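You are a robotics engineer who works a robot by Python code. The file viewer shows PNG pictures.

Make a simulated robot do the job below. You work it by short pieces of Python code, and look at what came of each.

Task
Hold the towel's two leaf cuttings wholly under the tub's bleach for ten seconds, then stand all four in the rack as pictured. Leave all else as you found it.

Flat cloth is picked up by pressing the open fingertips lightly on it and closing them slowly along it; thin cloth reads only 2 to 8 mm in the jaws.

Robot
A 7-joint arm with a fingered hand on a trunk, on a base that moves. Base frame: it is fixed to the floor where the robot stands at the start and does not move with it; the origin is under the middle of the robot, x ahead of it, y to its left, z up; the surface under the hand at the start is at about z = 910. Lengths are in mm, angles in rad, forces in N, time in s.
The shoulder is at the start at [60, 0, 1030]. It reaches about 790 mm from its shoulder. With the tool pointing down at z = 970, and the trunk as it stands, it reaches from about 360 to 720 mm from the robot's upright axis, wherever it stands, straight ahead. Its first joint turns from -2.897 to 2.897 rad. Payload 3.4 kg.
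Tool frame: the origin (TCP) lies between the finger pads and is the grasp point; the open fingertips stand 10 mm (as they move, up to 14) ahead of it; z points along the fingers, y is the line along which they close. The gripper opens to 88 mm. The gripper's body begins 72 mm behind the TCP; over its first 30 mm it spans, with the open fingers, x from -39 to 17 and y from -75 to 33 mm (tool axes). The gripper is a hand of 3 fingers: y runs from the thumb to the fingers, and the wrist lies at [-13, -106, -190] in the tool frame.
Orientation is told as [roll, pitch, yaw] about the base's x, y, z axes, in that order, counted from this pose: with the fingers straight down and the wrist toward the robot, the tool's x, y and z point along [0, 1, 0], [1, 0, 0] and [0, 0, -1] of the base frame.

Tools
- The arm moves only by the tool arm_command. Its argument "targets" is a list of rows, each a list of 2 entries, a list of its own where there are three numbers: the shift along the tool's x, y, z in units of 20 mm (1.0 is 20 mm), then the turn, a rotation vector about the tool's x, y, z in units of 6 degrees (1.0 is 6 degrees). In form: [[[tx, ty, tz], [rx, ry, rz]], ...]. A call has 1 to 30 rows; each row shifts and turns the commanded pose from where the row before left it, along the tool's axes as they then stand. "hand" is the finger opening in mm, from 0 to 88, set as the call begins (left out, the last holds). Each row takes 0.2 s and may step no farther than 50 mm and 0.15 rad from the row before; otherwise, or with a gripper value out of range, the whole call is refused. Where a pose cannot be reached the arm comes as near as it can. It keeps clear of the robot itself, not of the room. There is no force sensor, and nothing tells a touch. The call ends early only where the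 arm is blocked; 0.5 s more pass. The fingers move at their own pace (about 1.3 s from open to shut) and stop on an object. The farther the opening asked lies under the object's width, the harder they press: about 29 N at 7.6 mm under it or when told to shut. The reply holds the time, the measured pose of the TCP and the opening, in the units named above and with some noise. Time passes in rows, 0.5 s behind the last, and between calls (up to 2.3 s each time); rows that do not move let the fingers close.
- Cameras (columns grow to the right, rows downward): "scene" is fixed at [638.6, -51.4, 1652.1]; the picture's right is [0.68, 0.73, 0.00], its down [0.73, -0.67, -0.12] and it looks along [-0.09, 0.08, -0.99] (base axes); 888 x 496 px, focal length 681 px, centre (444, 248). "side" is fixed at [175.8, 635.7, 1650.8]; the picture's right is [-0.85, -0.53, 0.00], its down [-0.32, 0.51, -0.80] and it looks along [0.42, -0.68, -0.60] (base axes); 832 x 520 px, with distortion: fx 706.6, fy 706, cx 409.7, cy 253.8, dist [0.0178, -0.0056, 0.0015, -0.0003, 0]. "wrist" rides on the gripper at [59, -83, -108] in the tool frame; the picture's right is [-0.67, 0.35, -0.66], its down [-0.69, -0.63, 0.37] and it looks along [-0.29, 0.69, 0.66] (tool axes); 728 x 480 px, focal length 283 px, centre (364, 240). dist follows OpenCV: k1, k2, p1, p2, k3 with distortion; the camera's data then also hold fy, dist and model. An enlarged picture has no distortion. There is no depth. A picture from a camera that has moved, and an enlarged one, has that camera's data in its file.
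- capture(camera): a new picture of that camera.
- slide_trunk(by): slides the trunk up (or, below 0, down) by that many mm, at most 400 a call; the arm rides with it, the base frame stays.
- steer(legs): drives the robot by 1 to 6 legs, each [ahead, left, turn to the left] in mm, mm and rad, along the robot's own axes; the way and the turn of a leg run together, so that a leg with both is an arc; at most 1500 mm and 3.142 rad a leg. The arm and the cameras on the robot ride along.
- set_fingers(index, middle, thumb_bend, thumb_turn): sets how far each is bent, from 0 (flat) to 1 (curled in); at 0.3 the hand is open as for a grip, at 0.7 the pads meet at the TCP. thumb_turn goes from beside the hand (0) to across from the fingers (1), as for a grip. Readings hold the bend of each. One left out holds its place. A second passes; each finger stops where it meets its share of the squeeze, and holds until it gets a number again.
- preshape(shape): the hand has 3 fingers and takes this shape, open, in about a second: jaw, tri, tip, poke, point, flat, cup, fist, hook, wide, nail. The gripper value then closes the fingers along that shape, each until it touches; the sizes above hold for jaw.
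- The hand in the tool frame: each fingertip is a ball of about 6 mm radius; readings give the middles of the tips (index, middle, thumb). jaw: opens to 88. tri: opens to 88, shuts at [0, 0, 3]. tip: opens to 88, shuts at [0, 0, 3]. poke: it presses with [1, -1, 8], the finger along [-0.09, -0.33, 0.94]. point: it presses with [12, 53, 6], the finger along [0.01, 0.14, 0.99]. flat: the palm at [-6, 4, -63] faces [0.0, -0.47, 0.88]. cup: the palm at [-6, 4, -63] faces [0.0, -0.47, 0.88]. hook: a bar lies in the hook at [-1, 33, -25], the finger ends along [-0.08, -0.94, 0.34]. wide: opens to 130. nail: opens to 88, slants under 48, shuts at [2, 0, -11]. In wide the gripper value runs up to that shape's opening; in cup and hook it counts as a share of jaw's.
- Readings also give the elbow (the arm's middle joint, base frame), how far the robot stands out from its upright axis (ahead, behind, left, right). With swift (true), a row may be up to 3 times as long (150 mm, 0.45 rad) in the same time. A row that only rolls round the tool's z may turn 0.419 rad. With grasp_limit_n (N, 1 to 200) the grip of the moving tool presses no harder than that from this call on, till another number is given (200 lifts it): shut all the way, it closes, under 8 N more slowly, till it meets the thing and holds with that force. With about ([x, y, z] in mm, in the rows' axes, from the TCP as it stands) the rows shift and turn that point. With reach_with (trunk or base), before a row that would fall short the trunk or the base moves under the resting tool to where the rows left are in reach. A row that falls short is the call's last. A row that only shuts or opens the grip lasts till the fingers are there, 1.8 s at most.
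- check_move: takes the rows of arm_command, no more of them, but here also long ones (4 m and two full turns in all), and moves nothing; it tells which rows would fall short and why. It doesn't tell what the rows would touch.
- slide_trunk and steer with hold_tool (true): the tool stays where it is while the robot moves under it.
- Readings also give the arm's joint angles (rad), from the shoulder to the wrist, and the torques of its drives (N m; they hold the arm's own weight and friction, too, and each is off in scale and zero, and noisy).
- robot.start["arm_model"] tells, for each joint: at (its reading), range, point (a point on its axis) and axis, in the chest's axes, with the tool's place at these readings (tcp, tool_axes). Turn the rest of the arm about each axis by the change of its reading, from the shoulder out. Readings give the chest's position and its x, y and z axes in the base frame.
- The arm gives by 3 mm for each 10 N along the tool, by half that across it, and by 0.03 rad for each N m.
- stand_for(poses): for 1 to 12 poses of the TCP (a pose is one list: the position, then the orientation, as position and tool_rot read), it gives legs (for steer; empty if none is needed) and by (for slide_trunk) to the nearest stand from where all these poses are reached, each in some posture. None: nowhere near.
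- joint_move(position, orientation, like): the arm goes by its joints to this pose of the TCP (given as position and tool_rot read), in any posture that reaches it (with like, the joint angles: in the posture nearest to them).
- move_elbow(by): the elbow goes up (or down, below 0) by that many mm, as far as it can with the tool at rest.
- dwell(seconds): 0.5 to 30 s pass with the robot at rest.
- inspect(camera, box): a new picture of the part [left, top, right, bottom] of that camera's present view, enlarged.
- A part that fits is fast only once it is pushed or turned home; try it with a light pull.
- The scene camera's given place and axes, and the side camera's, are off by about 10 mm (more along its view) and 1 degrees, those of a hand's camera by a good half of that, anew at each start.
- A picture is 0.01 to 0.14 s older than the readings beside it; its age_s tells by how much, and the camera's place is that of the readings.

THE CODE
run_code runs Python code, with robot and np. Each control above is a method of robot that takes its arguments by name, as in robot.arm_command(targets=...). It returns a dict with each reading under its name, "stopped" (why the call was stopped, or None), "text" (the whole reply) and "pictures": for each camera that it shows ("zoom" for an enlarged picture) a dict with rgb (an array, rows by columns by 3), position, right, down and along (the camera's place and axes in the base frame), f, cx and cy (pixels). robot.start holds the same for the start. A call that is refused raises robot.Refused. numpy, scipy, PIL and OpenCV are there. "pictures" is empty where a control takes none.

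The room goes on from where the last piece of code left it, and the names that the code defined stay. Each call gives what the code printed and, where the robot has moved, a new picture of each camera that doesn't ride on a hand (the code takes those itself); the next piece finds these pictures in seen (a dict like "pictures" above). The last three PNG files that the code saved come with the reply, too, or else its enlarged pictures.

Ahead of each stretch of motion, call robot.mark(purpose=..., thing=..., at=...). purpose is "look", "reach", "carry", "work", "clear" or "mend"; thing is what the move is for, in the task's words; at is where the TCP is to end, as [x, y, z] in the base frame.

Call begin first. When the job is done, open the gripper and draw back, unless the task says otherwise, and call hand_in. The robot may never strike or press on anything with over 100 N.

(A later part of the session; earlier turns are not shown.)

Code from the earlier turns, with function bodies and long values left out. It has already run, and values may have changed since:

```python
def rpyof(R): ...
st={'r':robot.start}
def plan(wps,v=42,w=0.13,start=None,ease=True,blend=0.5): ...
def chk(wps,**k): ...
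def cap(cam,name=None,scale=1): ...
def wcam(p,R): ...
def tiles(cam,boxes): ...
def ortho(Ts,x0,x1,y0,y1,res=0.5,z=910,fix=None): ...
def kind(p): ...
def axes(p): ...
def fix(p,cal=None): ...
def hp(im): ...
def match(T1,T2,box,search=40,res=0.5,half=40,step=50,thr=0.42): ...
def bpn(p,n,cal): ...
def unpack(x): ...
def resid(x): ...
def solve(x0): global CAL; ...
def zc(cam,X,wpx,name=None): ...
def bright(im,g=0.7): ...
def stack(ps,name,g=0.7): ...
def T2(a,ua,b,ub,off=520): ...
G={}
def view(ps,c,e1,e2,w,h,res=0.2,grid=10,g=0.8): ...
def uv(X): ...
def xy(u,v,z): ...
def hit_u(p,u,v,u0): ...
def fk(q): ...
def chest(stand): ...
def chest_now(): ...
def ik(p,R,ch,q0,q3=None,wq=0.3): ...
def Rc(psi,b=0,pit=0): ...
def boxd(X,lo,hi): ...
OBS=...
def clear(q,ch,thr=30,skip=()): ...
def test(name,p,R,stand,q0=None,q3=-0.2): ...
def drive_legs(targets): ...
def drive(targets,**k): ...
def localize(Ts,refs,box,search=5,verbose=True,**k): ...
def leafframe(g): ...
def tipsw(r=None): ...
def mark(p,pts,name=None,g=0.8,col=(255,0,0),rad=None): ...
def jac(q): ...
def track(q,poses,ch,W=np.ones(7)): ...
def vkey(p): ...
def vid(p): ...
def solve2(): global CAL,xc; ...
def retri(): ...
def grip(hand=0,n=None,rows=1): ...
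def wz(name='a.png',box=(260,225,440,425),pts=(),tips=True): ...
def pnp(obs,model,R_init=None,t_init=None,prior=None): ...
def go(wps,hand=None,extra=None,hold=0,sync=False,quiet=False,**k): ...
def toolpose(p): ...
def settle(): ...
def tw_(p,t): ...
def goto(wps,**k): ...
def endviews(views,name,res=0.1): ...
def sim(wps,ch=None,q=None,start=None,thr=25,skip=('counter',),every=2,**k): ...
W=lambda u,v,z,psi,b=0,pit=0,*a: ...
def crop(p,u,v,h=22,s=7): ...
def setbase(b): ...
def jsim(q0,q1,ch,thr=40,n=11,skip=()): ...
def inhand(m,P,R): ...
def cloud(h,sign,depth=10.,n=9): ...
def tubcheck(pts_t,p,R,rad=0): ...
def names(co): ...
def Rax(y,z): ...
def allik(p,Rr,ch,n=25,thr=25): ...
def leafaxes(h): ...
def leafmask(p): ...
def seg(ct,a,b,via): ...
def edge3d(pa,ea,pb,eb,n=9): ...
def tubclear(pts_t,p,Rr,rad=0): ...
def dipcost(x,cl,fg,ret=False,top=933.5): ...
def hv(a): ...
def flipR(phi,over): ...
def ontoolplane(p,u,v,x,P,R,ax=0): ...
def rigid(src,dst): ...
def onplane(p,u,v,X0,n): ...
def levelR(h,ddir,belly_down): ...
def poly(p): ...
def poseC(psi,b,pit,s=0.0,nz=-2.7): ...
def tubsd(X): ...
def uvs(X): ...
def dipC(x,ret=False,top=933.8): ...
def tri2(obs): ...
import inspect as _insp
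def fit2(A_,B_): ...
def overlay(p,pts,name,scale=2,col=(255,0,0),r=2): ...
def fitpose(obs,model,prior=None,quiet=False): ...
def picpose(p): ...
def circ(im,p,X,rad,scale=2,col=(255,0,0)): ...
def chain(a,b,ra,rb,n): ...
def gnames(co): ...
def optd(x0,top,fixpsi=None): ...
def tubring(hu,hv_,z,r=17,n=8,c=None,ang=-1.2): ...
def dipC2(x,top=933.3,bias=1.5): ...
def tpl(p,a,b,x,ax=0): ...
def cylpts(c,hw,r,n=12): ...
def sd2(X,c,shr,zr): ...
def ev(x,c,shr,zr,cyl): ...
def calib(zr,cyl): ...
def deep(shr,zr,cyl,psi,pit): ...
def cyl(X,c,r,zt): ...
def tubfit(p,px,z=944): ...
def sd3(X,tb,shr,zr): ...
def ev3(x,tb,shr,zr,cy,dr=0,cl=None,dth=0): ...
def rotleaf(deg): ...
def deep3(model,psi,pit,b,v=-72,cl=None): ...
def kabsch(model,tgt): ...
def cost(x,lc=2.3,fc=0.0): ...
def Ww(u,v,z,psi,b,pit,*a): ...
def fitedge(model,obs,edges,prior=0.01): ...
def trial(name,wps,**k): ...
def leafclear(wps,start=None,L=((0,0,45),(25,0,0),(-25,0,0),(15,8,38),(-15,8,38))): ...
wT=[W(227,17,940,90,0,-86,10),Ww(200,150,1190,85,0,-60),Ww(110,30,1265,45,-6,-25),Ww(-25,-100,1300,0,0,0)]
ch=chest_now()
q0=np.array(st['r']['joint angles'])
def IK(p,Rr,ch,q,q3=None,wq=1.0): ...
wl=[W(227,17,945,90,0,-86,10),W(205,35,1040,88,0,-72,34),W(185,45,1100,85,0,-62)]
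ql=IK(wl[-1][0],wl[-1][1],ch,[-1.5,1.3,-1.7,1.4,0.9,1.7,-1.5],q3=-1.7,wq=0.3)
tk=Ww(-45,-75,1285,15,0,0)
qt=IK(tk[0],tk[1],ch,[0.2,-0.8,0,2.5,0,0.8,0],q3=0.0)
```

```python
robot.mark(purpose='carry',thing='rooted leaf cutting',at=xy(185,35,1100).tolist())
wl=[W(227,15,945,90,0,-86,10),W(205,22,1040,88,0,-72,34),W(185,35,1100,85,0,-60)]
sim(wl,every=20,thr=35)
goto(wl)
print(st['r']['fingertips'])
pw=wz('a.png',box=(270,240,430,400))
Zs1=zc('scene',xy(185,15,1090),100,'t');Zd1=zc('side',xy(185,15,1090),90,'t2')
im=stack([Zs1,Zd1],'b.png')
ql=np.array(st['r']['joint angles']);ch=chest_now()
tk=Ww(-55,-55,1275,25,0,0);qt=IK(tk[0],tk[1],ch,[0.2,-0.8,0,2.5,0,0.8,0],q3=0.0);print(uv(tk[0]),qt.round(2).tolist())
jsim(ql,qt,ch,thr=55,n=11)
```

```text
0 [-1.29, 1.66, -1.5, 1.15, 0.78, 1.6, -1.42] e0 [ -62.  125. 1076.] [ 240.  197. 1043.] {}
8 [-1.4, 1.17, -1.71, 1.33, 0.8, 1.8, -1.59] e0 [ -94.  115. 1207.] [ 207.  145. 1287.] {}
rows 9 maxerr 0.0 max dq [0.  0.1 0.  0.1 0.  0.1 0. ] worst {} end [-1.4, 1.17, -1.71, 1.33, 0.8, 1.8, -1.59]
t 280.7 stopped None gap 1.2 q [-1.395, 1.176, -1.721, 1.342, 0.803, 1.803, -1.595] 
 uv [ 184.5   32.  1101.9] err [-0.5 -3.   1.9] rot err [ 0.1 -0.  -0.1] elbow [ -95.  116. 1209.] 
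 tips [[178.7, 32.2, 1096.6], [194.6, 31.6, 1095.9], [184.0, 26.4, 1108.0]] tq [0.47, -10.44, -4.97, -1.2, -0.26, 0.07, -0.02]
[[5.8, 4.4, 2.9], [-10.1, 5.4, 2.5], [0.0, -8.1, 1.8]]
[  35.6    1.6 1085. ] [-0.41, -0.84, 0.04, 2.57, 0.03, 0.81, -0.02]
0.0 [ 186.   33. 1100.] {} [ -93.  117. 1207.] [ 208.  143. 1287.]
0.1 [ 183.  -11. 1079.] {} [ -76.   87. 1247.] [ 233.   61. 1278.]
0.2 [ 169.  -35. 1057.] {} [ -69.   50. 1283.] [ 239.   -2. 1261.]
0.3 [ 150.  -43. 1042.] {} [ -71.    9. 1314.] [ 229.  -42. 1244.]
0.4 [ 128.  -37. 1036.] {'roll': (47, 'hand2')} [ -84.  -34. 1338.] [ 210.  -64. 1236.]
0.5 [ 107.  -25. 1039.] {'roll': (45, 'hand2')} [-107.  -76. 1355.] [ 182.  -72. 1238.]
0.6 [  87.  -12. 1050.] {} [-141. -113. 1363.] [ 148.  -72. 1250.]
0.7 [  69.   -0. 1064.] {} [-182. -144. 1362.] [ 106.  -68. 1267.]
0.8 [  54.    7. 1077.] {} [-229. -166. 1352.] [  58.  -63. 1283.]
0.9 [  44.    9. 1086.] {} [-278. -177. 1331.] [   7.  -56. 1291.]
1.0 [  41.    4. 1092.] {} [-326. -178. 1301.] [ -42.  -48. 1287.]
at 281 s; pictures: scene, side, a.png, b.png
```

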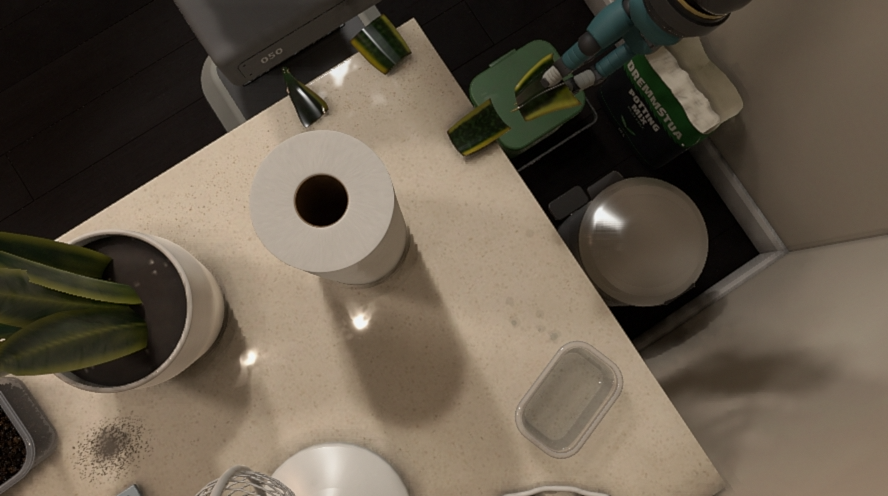

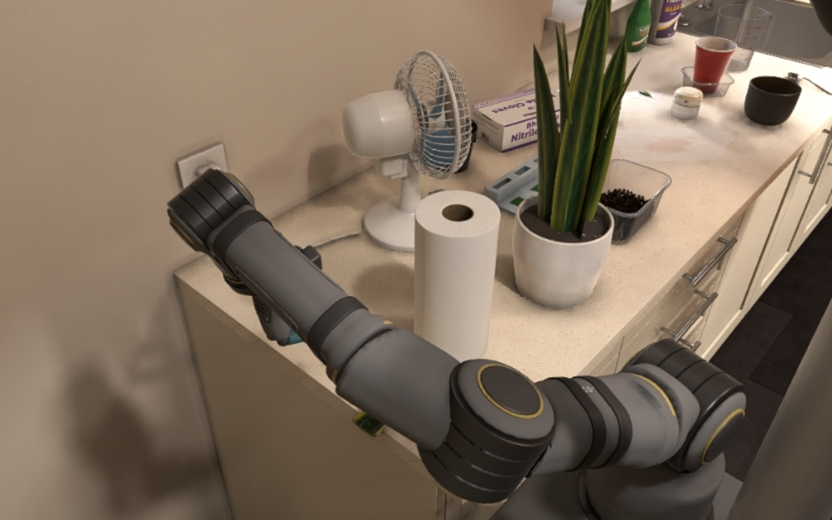

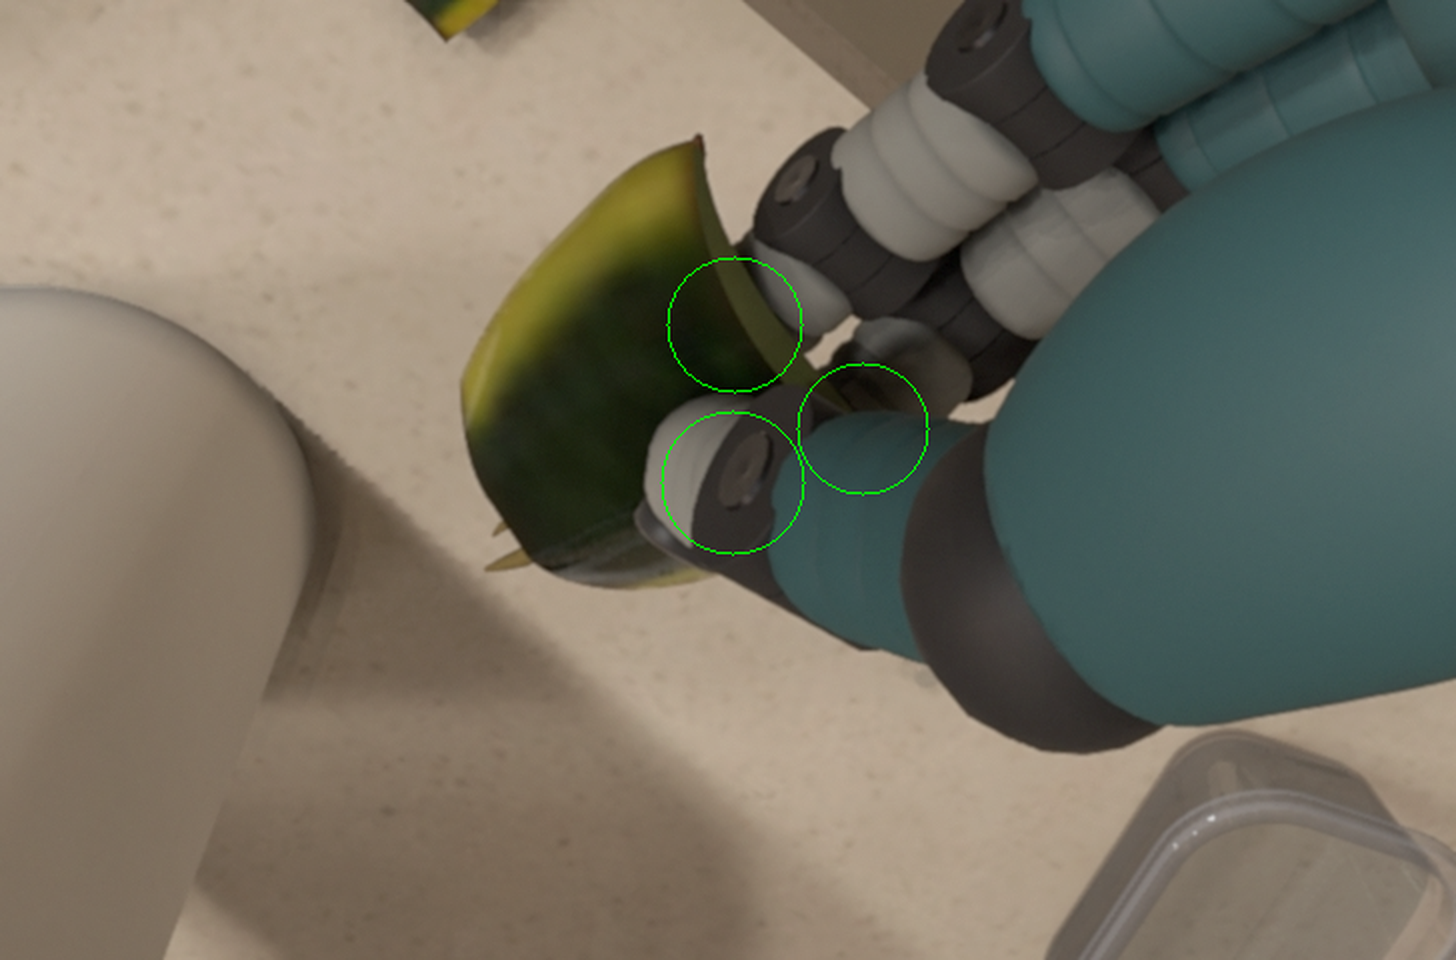

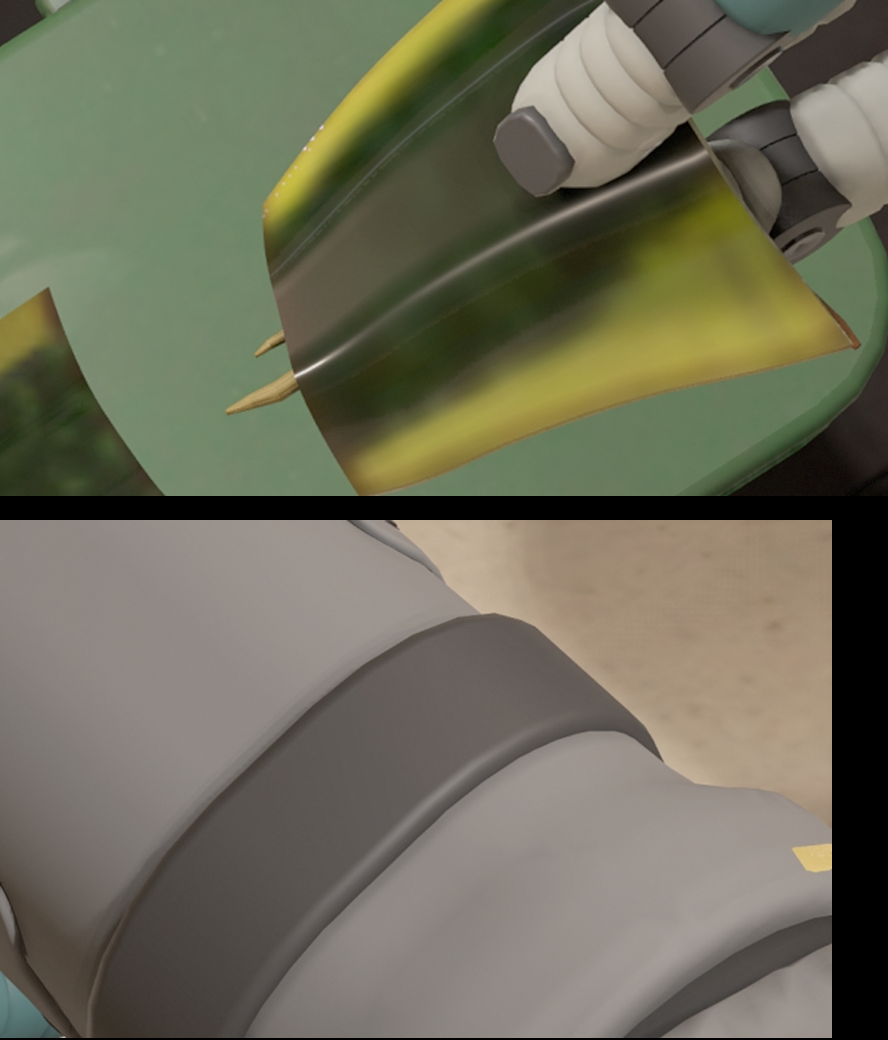

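```python
import inspect as _i
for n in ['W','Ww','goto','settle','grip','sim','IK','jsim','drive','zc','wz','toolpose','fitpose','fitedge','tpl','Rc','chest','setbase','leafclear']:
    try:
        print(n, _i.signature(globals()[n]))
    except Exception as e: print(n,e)
r=st['r']
print({k:r[k] for k in r if k not in('pictures','text')})
print(r['text'])
print(G.keys())
print({k:np.round(uv(v),1) for k,v in G['B2'].items() if not k.startswith('k')})
```

```text
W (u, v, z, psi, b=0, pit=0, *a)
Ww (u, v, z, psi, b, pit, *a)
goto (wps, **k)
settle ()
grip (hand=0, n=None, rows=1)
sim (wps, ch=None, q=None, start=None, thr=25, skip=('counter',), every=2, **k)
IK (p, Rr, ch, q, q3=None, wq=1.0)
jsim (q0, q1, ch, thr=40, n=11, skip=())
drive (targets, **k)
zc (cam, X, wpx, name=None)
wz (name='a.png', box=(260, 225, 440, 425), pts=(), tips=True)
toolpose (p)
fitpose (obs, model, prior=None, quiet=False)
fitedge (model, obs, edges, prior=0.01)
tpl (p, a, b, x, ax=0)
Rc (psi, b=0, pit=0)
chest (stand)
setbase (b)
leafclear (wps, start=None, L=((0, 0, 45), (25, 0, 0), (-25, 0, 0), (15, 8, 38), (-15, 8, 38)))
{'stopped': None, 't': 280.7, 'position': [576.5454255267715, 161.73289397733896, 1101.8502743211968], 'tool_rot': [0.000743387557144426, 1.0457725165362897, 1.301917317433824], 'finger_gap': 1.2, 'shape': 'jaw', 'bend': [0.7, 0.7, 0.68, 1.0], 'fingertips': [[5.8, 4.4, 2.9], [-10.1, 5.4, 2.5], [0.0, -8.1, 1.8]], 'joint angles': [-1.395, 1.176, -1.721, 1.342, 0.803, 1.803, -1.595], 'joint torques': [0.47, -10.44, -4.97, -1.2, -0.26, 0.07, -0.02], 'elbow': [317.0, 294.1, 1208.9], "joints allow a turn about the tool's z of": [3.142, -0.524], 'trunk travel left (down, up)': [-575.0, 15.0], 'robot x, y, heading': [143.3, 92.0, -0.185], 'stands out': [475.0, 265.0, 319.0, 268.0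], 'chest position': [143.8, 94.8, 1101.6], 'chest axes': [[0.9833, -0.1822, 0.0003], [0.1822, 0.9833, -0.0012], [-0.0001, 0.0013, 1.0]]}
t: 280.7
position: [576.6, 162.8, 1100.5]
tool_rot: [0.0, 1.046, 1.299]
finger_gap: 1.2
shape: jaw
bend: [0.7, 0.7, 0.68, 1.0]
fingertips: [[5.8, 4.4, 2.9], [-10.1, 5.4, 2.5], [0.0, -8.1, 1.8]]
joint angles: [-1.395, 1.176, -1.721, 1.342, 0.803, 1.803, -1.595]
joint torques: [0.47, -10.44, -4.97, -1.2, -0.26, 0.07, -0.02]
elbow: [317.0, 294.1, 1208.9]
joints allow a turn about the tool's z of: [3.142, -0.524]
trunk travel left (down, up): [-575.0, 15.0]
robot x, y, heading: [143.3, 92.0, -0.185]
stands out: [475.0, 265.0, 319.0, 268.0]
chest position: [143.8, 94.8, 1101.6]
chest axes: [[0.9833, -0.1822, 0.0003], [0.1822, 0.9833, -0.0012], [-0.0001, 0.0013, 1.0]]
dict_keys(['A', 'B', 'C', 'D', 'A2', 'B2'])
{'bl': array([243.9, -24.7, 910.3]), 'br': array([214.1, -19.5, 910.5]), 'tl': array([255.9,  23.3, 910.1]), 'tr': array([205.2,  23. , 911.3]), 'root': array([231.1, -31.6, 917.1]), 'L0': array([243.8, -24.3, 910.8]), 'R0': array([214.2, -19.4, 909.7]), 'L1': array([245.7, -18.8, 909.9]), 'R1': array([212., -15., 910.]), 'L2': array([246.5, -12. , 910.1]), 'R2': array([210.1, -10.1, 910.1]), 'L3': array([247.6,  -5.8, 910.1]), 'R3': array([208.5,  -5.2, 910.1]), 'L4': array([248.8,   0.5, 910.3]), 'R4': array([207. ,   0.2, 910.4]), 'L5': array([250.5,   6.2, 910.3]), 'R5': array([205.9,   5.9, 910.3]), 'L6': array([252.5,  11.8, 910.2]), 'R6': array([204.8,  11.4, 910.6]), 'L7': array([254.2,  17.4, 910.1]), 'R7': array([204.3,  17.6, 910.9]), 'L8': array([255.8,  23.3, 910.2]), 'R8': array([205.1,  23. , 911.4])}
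at 281 s; pictures: none, as the robot has not moved
```

```python
p1=robot.capture(camera='scene')['pictures']['scene']
p2=robot.capture(camera='side')['pictures']['side']
p3=robot.capture(camera='wrist')['pictures']['wrist']
from PIL import Image
Image.fromarray(p1['rgb']).save('scene.png');Image.fromarray(p2['rgb']).save('side.png');Image.fromarray(p3['rgb']).save('wrist.png')
import dis
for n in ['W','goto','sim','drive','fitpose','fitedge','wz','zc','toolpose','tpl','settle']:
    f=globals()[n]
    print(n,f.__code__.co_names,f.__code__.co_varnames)
```

```text
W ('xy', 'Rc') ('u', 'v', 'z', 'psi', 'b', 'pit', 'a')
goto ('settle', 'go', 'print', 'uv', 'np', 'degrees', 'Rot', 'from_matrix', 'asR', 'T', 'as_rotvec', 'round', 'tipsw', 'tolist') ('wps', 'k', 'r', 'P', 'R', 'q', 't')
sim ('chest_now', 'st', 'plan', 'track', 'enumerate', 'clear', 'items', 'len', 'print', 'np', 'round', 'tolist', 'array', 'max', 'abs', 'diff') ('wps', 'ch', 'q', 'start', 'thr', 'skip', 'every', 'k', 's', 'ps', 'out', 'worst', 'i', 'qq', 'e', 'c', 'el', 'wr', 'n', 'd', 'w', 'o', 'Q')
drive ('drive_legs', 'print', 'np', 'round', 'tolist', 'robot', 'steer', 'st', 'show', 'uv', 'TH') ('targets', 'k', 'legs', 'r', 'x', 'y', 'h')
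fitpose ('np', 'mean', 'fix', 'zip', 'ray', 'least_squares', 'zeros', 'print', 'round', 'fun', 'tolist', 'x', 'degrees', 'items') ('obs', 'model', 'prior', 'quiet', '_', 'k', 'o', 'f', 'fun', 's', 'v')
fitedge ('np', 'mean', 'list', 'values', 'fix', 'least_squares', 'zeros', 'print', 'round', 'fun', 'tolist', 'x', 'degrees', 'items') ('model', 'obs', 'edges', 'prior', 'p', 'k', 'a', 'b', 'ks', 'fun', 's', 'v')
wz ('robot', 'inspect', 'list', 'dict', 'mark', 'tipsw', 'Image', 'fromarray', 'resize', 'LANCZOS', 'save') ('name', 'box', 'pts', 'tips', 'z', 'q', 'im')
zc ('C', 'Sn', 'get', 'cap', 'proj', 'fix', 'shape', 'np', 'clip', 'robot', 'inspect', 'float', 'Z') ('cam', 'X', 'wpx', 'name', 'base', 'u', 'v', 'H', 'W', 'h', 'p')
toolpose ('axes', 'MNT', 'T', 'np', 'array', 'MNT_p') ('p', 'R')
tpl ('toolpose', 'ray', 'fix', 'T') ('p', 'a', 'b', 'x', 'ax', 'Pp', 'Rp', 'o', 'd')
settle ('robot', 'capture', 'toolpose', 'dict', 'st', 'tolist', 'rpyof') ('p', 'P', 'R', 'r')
at 281 s; pictures: scene.png, side.png, wrist.png
```

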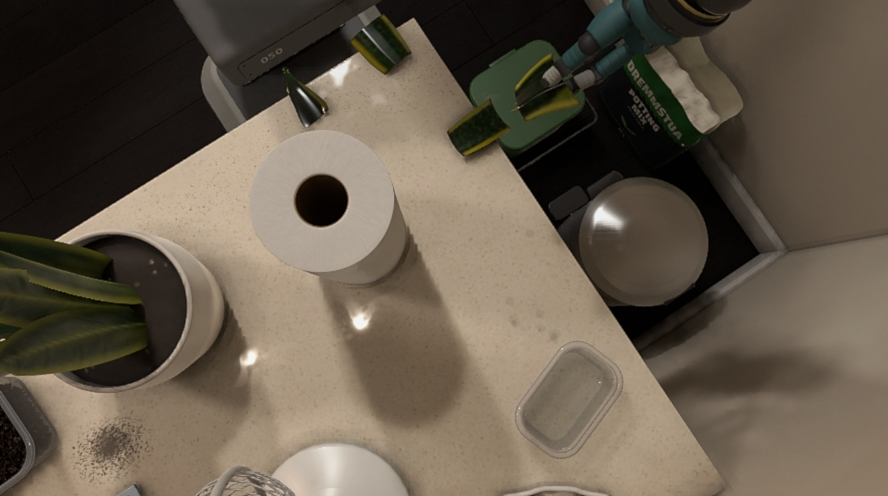

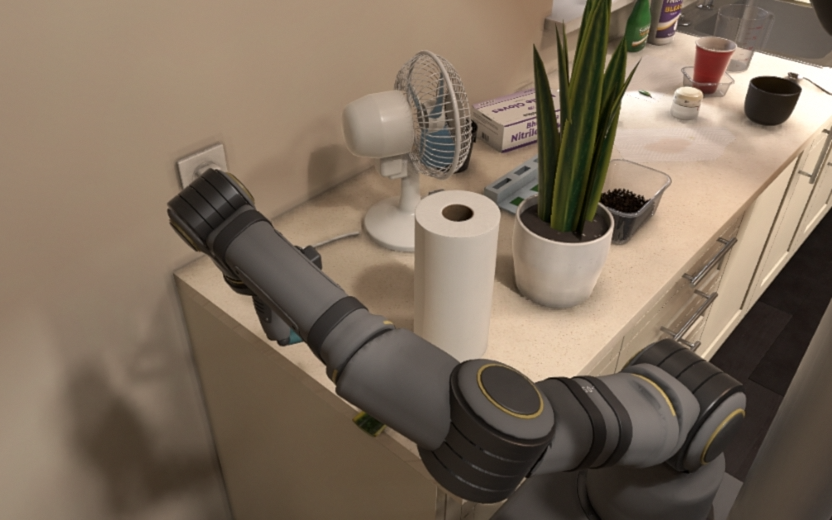

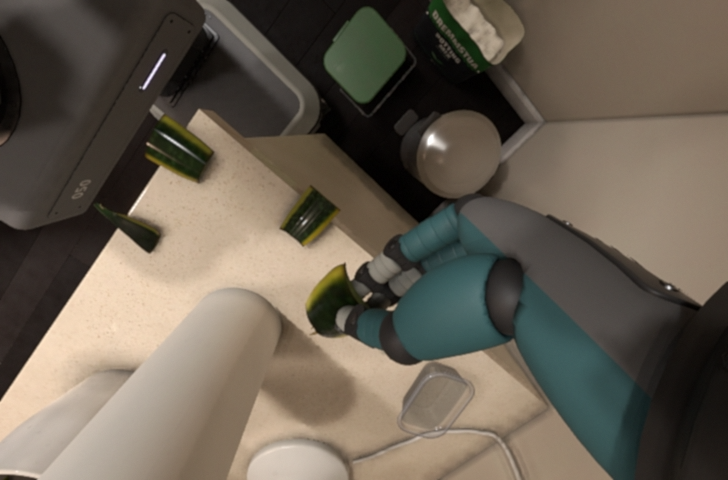

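```python
z=robot.inspect(camera='side',box=[590,50,760,190])['pictures']['zoom'];Image.fromarray(z['rgb']).save('a.png')
z=robot.inspect(camera='scene',box=[490,30,620,140])['pictures']['zoom'];Image.fromarray(z['rgb']).save('b.png');zsB=z
zwB=wz('c.png',box=(285,245,405,355))
print(zsB['rgb'].shape,zwB['rgb'].shape)
```

```text
(496, 888, 3) (480, 728, 3)
at 281 s; pictures: a.png, b.png, c.png
```

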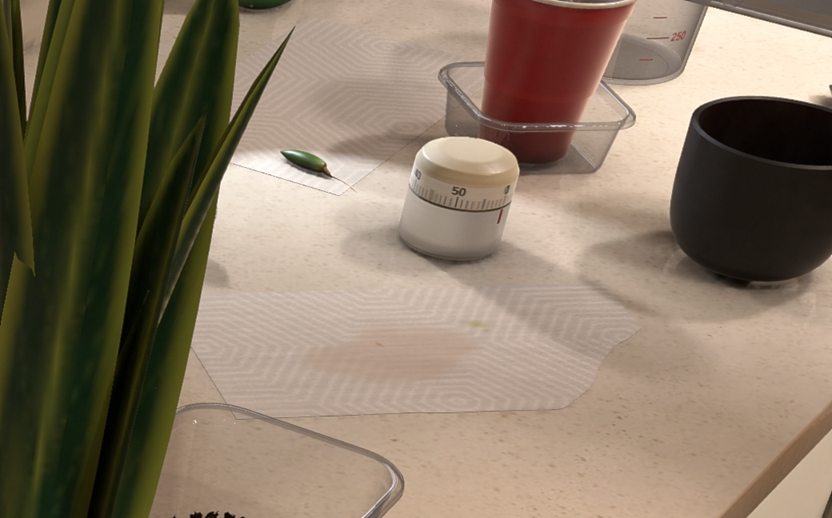

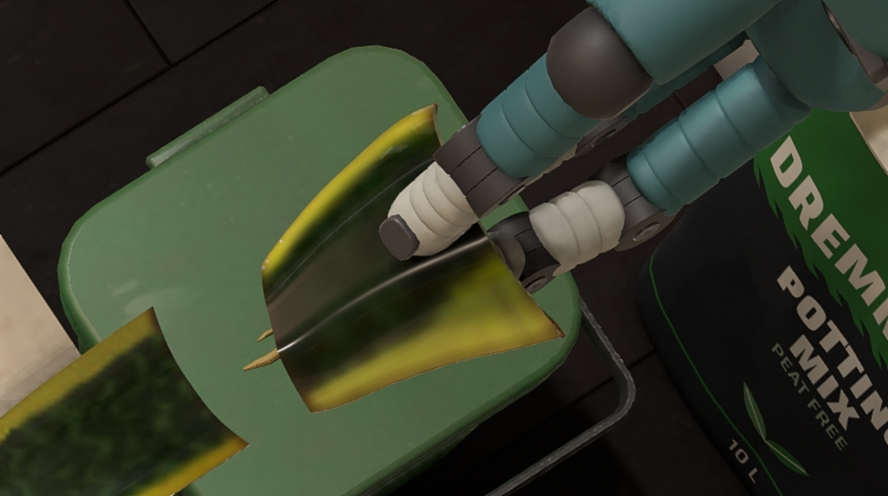

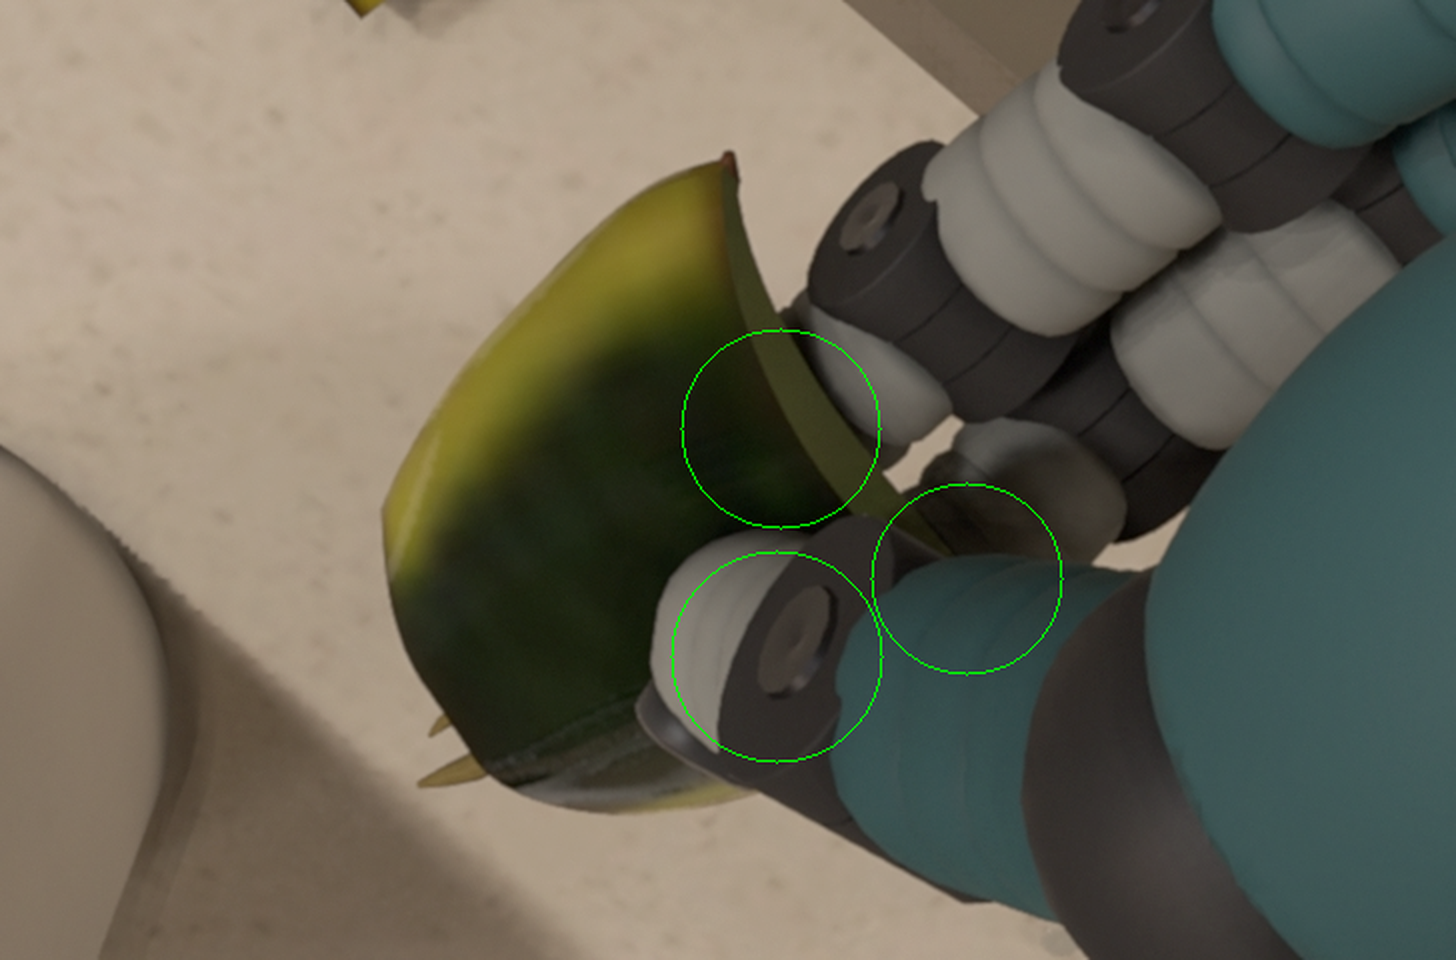

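```python
Pn,Rn=toolpose(zwB)
print(uv(Pn))
Pg=xy(227,14.5,916);Rg=Rc(90,0,-86)
m0={k:Pn+Rn@(Rg.T@(np.array(v)-Pg)) for k,v in G['B2'].items()}
obs=[(zsB,'tr',436,104),(zsB,'tl',563,337),(zsB,'br',262,268),(zsB,'bl',311,412),(zsB,'root',243,369),(zwB,'tr',364,77),(zwB,'br',191.5,256),(zwB,'root',208.5,392.5)]
try:
    f=fitpose(obs,m0)
    for k in ['tr','tl','br','bl','root']:
        print(k,np.round(Rn.T@(m0[k]-Pn),1),np.round(Rn.T@(f[k]-Pn),1))
except Exception as e:
    print(e)
for k,a,b in [('tr',(436,104),(364,77)),('br',(262,268),(191.5,256)),('root',(243,369),(208.5,392.5))]:
    X=tri2([(zsB,*a),(zwB,*b)])
    print(k,X)
```

```text
[ 184.5   32.  1101.9]
res [-0.9, -0.2, -0.3, -0.1, -0.6, -0.9, -0.4, -0.0, -0.6, -0.0, 0.9, 0.2, 1.0, -0.2, 1.2, 0.5] shift [ 0.9 -0.3 -0.5] rot deg [-5.7  2.9 -0. ]
tr [21.8  5.3 -8.1] [20.7  8.6 -7.5]
tl [-28.9   6.5  -8.3] [-30.   10.7  -7. ]
br [12.9  3.1 34.3] [12.2  2.  34.5]
bl [-16.9   2.9  39.5] [-17.6   1.8  40. ]
root [-4.1 -4.3 45.9] [-4.9 -6.3 45.5]
tr [ 559.5  177.7 1098.3]
br [ 557.3  136.6 1082.8]
root [ 569.5  119.6 1084.4]
at 281 s; pictures: none, as the robot has not moved
```

```python
BH={k:Rn.T@(f[k]-Pn) for k in f}
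print(uv(tk[0]),np.round(rpyof(tk[1]),3),np.round(qt,2))
q0=np.array(st['r']['joint angles'])
jsim(q0,np.array(qt),chest_now(),thr=60,n=11)
print(OBS.keys() if isinstance(OBS,dict) else OBS)
```

```text
[  35.6    1.6 1085. ] [0.  0.  0.3] [-0.4 -0.8  0.   2.6  0.   0.8 -0. ]
0.0 [ 186.   33. 1100.] {} [ -93.  117. 1207.] [ 208.  143. 1287.]
0.1 [ 183.  -11. 1079.] {} [ -76.   87. 1247.] [ 233.   61. 1278.]
0.2 [ 169.  -35. 1057.] {} [ -69.   50. 1283.] [ 239.   -2. 1261.]
0.3 [ 150.  -43. 1042.] {} [ -71.    9. 1314.] [ 229.  -42. 1244.]
0.4 [ 128.  -37. 1036.] {'roll': (47, 'hand2')} [ -84.  -34. 1338.] [ 210.  -64. 1236.]
0.5 [ 107.  -25. 1039.] {'roll': (45, 'hand2')} [-107.  -76. 1355.] [ 182.  -72. 1238.]
0.6 [  87.  -12. 1050.] {'roll': (58, 'hand2')} [-141. -113. 1363.] [ 148.  -72. 1250.]
0.7 [  69.   -0. 1064.] {} [-182. -144. 1362.] [ 106.  -68. 1267.]
0.8 [  54.    7. 1077.] {} [-229. -166. 1352.] [  58.  -63. 1283.]
0.9 [  44.    9. 1086.] {} [-278. -177. 1331.] [   7.  -56. 1291.]
1.0 [  41.    4. 1092.] {} [-326. -178. 1301.] [ -42.  -48. 1287.]
dict_keys(['roll', 'pot', 'leaves', 'soil', 'counter', 'wall', 'fan', 'gloves', 'tub', 'rack', 'cab', 'handles', 'base', 'plat'])
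at 281 s; pictures: none, as the robot has not moved
```

```python
robot.mark(purpose='carry',thing='rooted leaf cutting',at=[float(x) for x in tk[0]])
try:
    r=robot.joint_move(position=[float(x) for x in tk[0]],orientation=[float(x) for x in rpyof(tk[1])],like=[float(x) for x in qt])
    st['r']=r
    print(r['text'])
except robot.Refused as e:
    print('refused',e)
```

```text
refused it found no way there; nothing moved
at 281 s; pictures: scene, side
```

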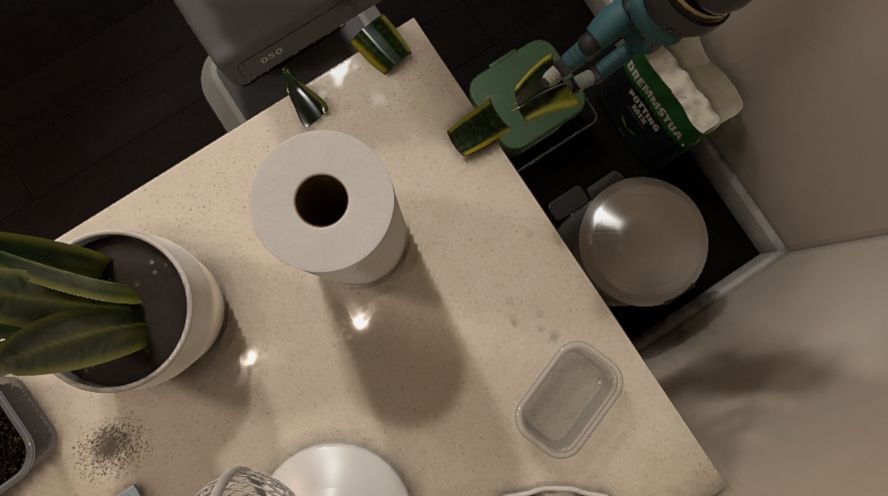

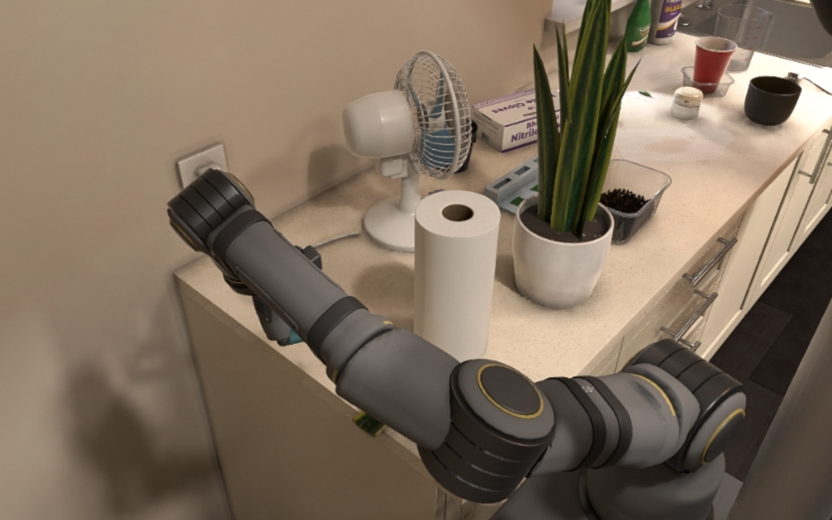

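```python
ch=chest_now()
for zz in [1255,1245]:
    t=Ww(-55,-55,zz,25,0,0)
    o=IK(t[0],t[1],ch,np.array(qt),q3=0.0)
    print(o)
    qq=o[0] if isinstance(o,tuple) else o
    jsim(q0,qq,ch,thr=60,n=11)
print('rows')
wps=[W(150,10,1100,65,0,-35),W(90,10,1095,42,0,-12),Ww(-55,-55,1275,25,0,0)]
sim(wps,thr=60,every=2)
```

```text
[-0.5 -0.8 -0.   2.6 -0.1  0.8  0.1]
0.0 [ 186.   33. 1100.] {} [ -93.  117. 1207.] [ 208.  143. 1287.]
0.1 [ 182.  -10. 1080.] {} [ -79.   89. 1246.] [ 231.   65. 1278.]
0.2 [ 168.  -36. 1058.] {} [ -72.   54. 1281.] [ 236.    6. 1261.]
0.3 [ 149.  -46. 1041.] {} [ -73.   16. 1311.] [ 228.  -32. 1243.]
0.4 [ 127.  -43. 1031.] {'roll': (52, 'hand2')} [ -84.  -25. 1335.] [ 209.  -52. 1232.]
0.5 [ 106.  -32. 1029.] {'roll': (48, 'hand2')} [-104.  -66. 1352.] [ 184.  -59. 1231.]
0.6 [  87.  -19. 1035.] {'roll': (58, 'hand2')} [-133. -104. 1362.] [ 151.  -59. 1239.]
0.7 [  70.   -7. 1045.] {} [-169. -137. 1363.] [ 112.  -55. 1253.]
0.8 [  58.    2. 1057.] {} [-211. -164. 1356.] [  67.  -50. 1268.]
0.9 [  49.    7. 1068.] {} [-257. -182. 1339.] [  18.  -46. 1277.]
1.0 [  46.    7. 1078.] {} [-303. -191. 1314.] [ -30.  -42. 1276.]
[-0.5 -0.7 -0.1  2.6 -0.1  0.8  0.1]
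0.0 [ 186.   33. 1100.] {} [ -93.  117. 1207.] [ 208.  143. 1287.]
0.1 [ 182.  -10. 1080.] {} [ -79.   89. 1245.] [ 231.   67. 1278.]
0.2 [ 169.  -37. 1058.] {} [ -72.   56. 1280.] [ 236.    8. 1259.]
0.3 [ 149.  -47. 1039.] {} [ -73.   18. 1309.] [ 228.  -30. 1241.]
0.4 [ 128.  -45. 1027.] {'roll': (52, 'hand2')} [ -83.  -21. 1333.] [ 210.  -50. 1229.]
0.5 [ 107.  -34. 1024.] {'roll': (48, 'hand2')} [-102.  -61. 1351.] [ 185.  -57. 1226.]
0.6 [  88.  -21. 1028.] {'roll': (57, 'hand2')} [-129.  -99. 1361.] [ 153.  -56. 1233.]
0.7 [  72.   -9. 1037.] {} [-164. -132. 1364.] [ 114.  -51. 1246.]
0.8 [  60.    1. 1048.] {} [-204. -159. 1358.] [  71.  -47. 1261.]
0.9 [  52.    7. 1060.] {} [-249. -179. 1343.] [  23.  -42. 1270.]
1.0 [  48.    8. 1070.] {} [-294. -189. 1319.] [ -24.  -39. 1270.]
rows
0 [-1.41, 1.15, -1.74, 1.39, 0.82, 1.8, -1.58] e0 [ -97.  116. 1212.] [ 205.  130. 1293.] {}
2 [-1.46, 1.08, -1.79, 1.55, 0.91, 1.76, -1.52] e0 [-110.  109. 1231.] [ 191.   78. 1309.] {}
4 [-1.53, 1.02, -1.87, 1.74, 1.0, 1.72, -1.48] e0 [-126.  103. 1247.] [ 169.   26. 1316.] {}
6 [-1.69, 1.03, -2.03, 1.97, 1.1, 1.66, -1.41] e0 [-162.  106. 1249.] [ 121.   -8. 1315.] {}
8 [-1.84, 1.1, -2.19, 2.21, 1.2, 1.62, -1.33] e0 [-201.  111. 1238.] [  67.  -36. 1306.] {}
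10 [-2.01, 1.28, -2.38, 2.46, 1.26, 1.6, -1.21] e0 [-249.  119. 1199.] [  -2.  -51. 1290.] {}
12 [-2.12, 1.49, -2.51, 2.57, 1.25, 1.6, -1.05] e20 [-284.  119. 1150.] [ -53.  -38. 1290.] {}
rows 13 maxerr 20.3 max dq [0.1 0.1 0.1 0.1 0.1 0.  0.1] worst {} end [-2.12, 1.49, -2.51, 2.57, 1.25, 1.6, -1.05]
at 281 s; pictures: none, as the robot has not moved
```

```python
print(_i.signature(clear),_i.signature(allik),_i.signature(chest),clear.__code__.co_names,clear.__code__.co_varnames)
print(OBS['leaves'],OBS['pot'])
print(chest_now())
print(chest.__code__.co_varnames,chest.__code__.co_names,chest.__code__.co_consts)
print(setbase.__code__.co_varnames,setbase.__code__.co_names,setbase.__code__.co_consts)
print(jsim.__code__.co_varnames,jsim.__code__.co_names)
dis.dis(OBS['leaves']) if callable(OBS['leaves']) else None
print([c.cell_contents for c in OBS['leaves'].__closure__] if callable(OBS['leaves']) and OBS['leaves'].__closure__ else '')
```

```text
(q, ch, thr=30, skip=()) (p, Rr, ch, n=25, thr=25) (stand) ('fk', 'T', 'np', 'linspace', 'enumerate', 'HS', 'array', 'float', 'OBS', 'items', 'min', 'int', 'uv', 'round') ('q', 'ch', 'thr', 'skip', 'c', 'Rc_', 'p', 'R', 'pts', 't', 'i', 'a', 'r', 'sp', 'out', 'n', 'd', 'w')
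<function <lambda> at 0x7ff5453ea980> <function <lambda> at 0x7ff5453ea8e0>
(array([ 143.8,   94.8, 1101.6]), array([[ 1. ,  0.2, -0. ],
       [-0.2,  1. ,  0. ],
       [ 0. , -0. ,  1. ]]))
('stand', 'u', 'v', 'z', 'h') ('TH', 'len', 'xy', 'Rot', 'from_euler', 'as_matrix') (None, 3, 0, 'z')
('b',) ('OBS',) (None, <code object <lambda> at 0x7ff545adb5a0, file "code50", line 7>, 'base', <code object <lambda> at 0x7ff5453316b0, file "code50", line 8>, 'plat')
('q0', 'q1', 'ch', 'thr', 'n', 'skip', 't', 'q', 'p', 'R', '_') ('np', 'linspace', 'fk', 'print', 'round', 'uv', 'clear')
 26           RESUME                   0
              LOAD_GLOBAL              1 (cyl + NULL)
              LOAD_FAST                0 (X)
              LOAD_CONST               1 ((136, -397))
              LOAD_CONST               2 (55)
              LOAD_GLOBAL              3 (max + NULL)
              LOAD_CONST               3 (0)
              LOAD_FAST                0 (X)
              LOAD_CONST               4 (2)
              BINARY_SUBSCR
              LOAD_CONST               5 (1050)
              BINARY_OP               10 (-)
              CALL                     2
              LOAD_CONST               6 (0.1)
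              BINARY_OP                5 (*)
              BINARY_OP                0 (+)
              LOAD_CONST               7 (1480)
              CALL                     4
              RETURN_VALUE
at 281 s; pictures: none, as the robot has not moved
```

```python
def driveclear(q,zc_=1101,u=-275,vs=range(-140,-540,-40)):
    out={}
    for v in vs:
        c=clear(q,chest((u,v,zc_)),thr=80,skip=('counter','base','plat','cab','handles'))
        for k,d in c.items():
            if k not in out or d[0]<out[k][0]: out[k]=(d[0],d[1],v)
    return out
for a in [(-25,-45,1280,25),(-25,-45,1280,45),(-30,-20,1270,40),(-40,-60,1300,30),(-30,-10,1260,30)]:
    t=Ww(*a,0,0)
    qq=IK(t[0],t[1],ch,np.array(qt),q3=0.0)
    p,Rr=fk(qq,ch)[:2] if False else (None,None)
    print(a,uv(t[0]),np.round(qq,2).tolist(),driveclear(qq))
    jsim(q0,qq,ch,thr=60,n=6)
```

```text
Traceback (most recent call last):
  File "code245", line 12, in <module>
    print(a,uv(t[0]),np.round(qq,2).tolist(),driveclear(qq))
                                             ~~~~~~~~~~^^^^
  File "code245", line 5, in driveclear
    for k,d in c.items():
               ^^^^^^^
AttributeError: 'tuple' object has no attribute 'items'
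at 281 s; pictures: none, as the robot has not moved
```

```python
def driveclear(q,zc_=1101,u=-275,vs=range(-140,-540,-40)):
    out={}
    for v in vs:
        c=clear(q,chest((u,v,zc_)),thr=80,skip=('counter','base','plat','cab','handles'))[0]
        for k,d in c.items():
            if k not in out or d[0]<out[k][0]: out[k]=(d[0],d[1],v)
    return out
for a in [(-25,-45,1280,25),(-25,-45,1280,45),(-30,-20,1270,40),(-40,-60,1300,30),(-30,-10,1260,30)]:
    t=Ww(*a,0,0)
    qq=IK(t[0],t[1],ch,np.array(qt),q3=0.0)
    print(a,uv(t[0]),np.round(qq,2).tolist(),driveclear(qq))
    jsim(q0,qq,ch,thr=60,n=6)
```

```text
(-25, -45, 1280, 25) [  65.6   11.6 1090. ] [-0.43, -0.75, 0.01, 2.54, 0.02, 0.7, -0.01] {'roll': (43, 'hand9', -340), 'leaves': (5, 'hand9', -500), 'pot': (54, 'hand10', -500)}
0.0 [ 186.   33. 1100.] {} [ -93.  117. 1207.] [ 208.  143. 1287.]
0.2 [ 174.  -38. 1054.] {} [ -68.   53. 1280.] [ 239.    2. 1258.]
0.4 [ 139.  -43. 1026.] {'roll': (47, 'hand2')} [ -80.  -27. 1334.] [ 213.  -60. 1230.]
0.6 [ 104.  -17. 1035.] {'roll': (52, 'hand2')} [-131. -103. 1362.] [ 155.  -68. 1240.]
0.8 [  78.    6. 1064.] {} [-213. -157. 1357.] [  71.  -58. 1271.]
1.0 [  66.   12. 1090.] {} [-307. -173. 1316.] [ -25.  -45. 1280.]
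(-25, -45, 1280, 45) [  40.8   39.1 1090. ] [-0.53, -0.75, -0.06, 2.55, 0.22, 0.74, -0.43] {'roll': (76, 'hand9', -380), 'leaves': (43, 'hand5', -500), 'pot': (77, 'hand10', -500)}
0.0 [ 186.   33. 1100.] {} [ -93.  117. 1207.] [ 208.  143. 1287.]
0.2 [ 176.  -27. 1056.] {} [ -72.   55. 1280.] [ 237.    7. 1262.]
0.4 [ 140.  -25. 1030.] {'roll': (59, 'hand2')} [ -84.  -24. 1334.] [ 211.  -54. 1234.]
0.6 [ 100.    6. 1041.] {} [-131. -102. 1362.] [ 154.  -62. 1240.]
0.8 [  64.   33. 1070.] {} [-209. -162. 1357.] [  71.  -54. 1270.]
1.0 [  41.   39. 1090.] {} [-300. -190. 1316.] [ -25.  -45. 1280.]
(-30, -20, 1270, 40) [  42.8   58.1 1080. ] [-0.59, -0.7, -0.0, 2.55, 0.11, 0.65, -0.18] {'roll': (71, 'hand9', -380), 'leaves': (50, 'hand5', -500), 'pot': (75, 'hand10', -500)}
0.0 [ 186.   33. 1100.] {} [ -93.  117. 1207.] [ 208.  143. 1287.]
0.2 [ 175.  -25. 1051.] {} [ -73.   58. 1278.] [ 236.   16. 1256.]
0.4 [ 138.  -20. 1020.] {} [ -84.  -17. 1332.] [ 210.  -35. 1225.]
0.6 [  98.   15. 1027.] {} [-127.  -94. 1361.] [ 151.  -36. 1231.]
0.8 [  64.   46. 1055.] {} [-199. -156. 1359.] [  67.  -25. 1260.]
1.0 [  43.   58. 1080.] {} [-287. -190. 1323.] [ -30.  -20. 1270.]
(-40, -60, 1300, 30) [  45.3    4.3 1110. ] [-0.43, -0.86, -0.02, 2.53, 0.08, 0.82, -0.15] {'roll': (67, 'hand10', -340), 'leaves': (21, 'hand9', -500), 'pot': (79, 'hand10', -500)}
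0.0 [ 186.   33. 1100.] {} [ -93.  117. 1207.] [ 208.  143. 1287.]
0.2 [ 172.  -35. 1061.] {} [ -70.   49. 1284.] [ 238.   -2. 1266.]
0.4 [ 134.  -39. 1042.] {'roll': (48, 'hand2')} [ -85.  -36. 1339.] [ 210.  -69. 1243.]
0.6 [  96.  -15. 1058.] {'roll': (56, 'hand2')} [-142. -116. 1363.] [ 150.  -81. 1258.]
0.8 [  63.    4. 1089.] {} [-230. -170. 1351.] [  62.  -74. 1292.]
1.0 [  45.    4. 1110.] {} [-327. -184. 1299.] [ -40.  -60. 1300.]
(-30, -10, 1260, 30) [  55.3   54.3 1070. ] [-0.57, -0.66, 0.05, 2.56, -0.04, 0.6, 0.12] {'roll': (55, 'hand9', -380), 'pot': (54, 'hand10', -500), 'leaves': (36, 'hand5', -500)}
0.0 [ 186.   33. 1100.] {} [ -93.  117. 1207.] [ 208.  143. 1287.]
0.2 [ 174.  -30. 1048.] {} [ -72.   59. 1277.] [ 237.   17. 1251.]
0.4 [ 136.  -28. 1013.] {} [ -81.  -14. 1330.] [ 210.  -31. 1217.]
0.6 [  99.    6. 1015.] {} [-123.  -89. 1360.] [ 151.  -28. 1223.]
0.8 [  71.   39. 1041.] {} [-195. -149. 1361.] [  66.  -16. 1252.]
1.0 [  55.   54. 1070.] {} [-282. -181. 1328.] [ -30.  -10. 1260.]
at 281 s; pictures: none, as the robot has not moved
```

```python
done=False
for a in [(-25,-45,1280,45),(-15,-35,1262,48),(-5,-35,1250,52)]:
    t=Ww(*a,0,0)
    qq=IK(t[0],t[1],ch,np.array(qt),q3=0.0)
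    print(a,uv(t[0]),np.round(qq,2).tolist(),driveclear(qq))
    jsim(q0,qq,ch,thr=60,n=6)
    robot.mark(purpose='carry',thing='rooted leaf cutting',at=[float(x) for x in t[0]])
    try:
        r=robot.joint_move(position=[float(x) for x in t[0]],orientation=[float(x) for x in rpyof(t[1])],like=[float(x) for x in qq])
        st['r']=r;print(r['text']);done=True;break
    except robot.Refused as e:
        print('refused',e)
```

```text
(-25, -45, 1280, 45) [  40.8   39.1 1090. ] [-0.53, -0.75, -0.06, 2.55, 0.22, 0.74, -0.43] {'roll': (76, 'hand9', -380), 'leaves': (43, 'hand5', -500), 'pot': (77, 'hand10', -500)}
0.0 [ 186.   33. 1100.] {} [ -93.  117. 1207.] [ 208.  143. 1287.]
0.2 [ 176.  -27. 1056.] {} [ -72.   55. 1280.] [ 237.    7. 1262.]
0.4 [ 140.  -25. 1030.] {'roll': (59, 'hand2')} [ -84.  -24. 1334.] [ 211.  -54. 1234.]
0.6 [ 100.    6. 1041.] {} [-131. -102. 1362.] [ 154.  -62. 1240.]
0.8 [  64.   33. 1070.] {} [-209. -162. 1357.] [  71.  -54. 1270.]
1.0 [  41.   39. 1090.] {} [-300. -190. 1316.] [ -25.  -45. 1280.]
refused it found no way there; nothing moved
(-15, -35, 1262, 48) [  46.3   52.5 1072. ] [-0.56, -0.67, -0.07, 2.56, 0.28, 0.65, -0.52] {'roll': (72, 'hand9', -380), 'leaves': (46, 'hand5', -500), 'pot': (69, 'hand10', -500)}
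0.0 [ 186.   33. 1100.] {} [ -93.  117. 1207.] [ 208.  143. 1287.]
0.2 [ 179.  -26. 1051.] {} [ -72.   58. 1277.] [ 237.   11. 1257.]
0.4 [ 145.  -22. 1019.] {} [ -81.  -17. 1330.] [ 212.  -47. 1224.]
0.6 [ 105.   12. 1024.] {} [-123.  -92. 1360.] [ 156.  -52. 1226.]
0.8 [  69.   42. 1051.] {} [-195. -152. 1360.] [  77.  -43. 1251.]
1.0 [  46.   52. 1072.] {} [-282. -184. 1328.] [ -15.  -35. 1262.]
refused it found no way there; nothing moved
(-5, -35, 1250, 52) [  50.    56.5 1060. ] [-0.55, -0.61, -0.08, 2.56, 0.37, 0.62, -0.68] {'roll': (70, 'hand9', -380), 'leaves': (47, 'hand5', -500), 'pot': (65, 'hand10', -500)}
0.0 [ 186.   33. 1100.] {} [ -93.  117. 1207.] [ 208.  143. 1287.]
0.2 [ 182.  -25. 1048.] {} [ -71.   60. 1275.] [ 237.   11. 1255.]
0.4 [ 149.  -22. 1012.] {} [ -78.  -12. 1327.] [ 213.  -48. 1219.]
0.6 [ 111.   14. 1015.] {} [-117.  -85. 1358.] [ 159.  -54. 1216.]
0.8 [  75.   46. 1040.] {} [-185. -144. 1362.] [  83.  -43. 1239.]
1.0 [  50.   57. 1060.] {} [-270. -177. 1335.] [  -5.  -35. 1250.]
t: 284.1
position: [447.9, 208.8, 1060.5]
tool_rot: [-0.002, 0.003, 0.725]
finger_gap: 1.3
shape: jaw
bend: [0.7, 0.7, 0.69, 1.0]
fingertips: [[5.8, 4.4, 2.9], [-8.5, 4.7, 2.7], [0.0, -8.1, 1.8]]
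joint angles: [-0.571, -0.597, -0.099, 2.557, 0.353, 0.616, -0.67]
joint torques: [0.13, -1.15, -0.14, -4.73, 0.24, -0.24, 0.01]
elbow: [93.9, 35.6, 1334.2]
trunk travel left (down, up): [-575.0, 15.0]
robot x, y, heading: [143.3, 92.0, -0.185]
stands out: [316.0, 265.0, 277.0, 268.0]
chest position: [141.7, 94.4, 1101.4]
chest axes: [[0.9833, -0.1822, 0.0009], [0.1822, 0.9833, -0.0005], [-0.0008, 0.0007, 1.0]]
at 284 s; pictures: scene, side
```

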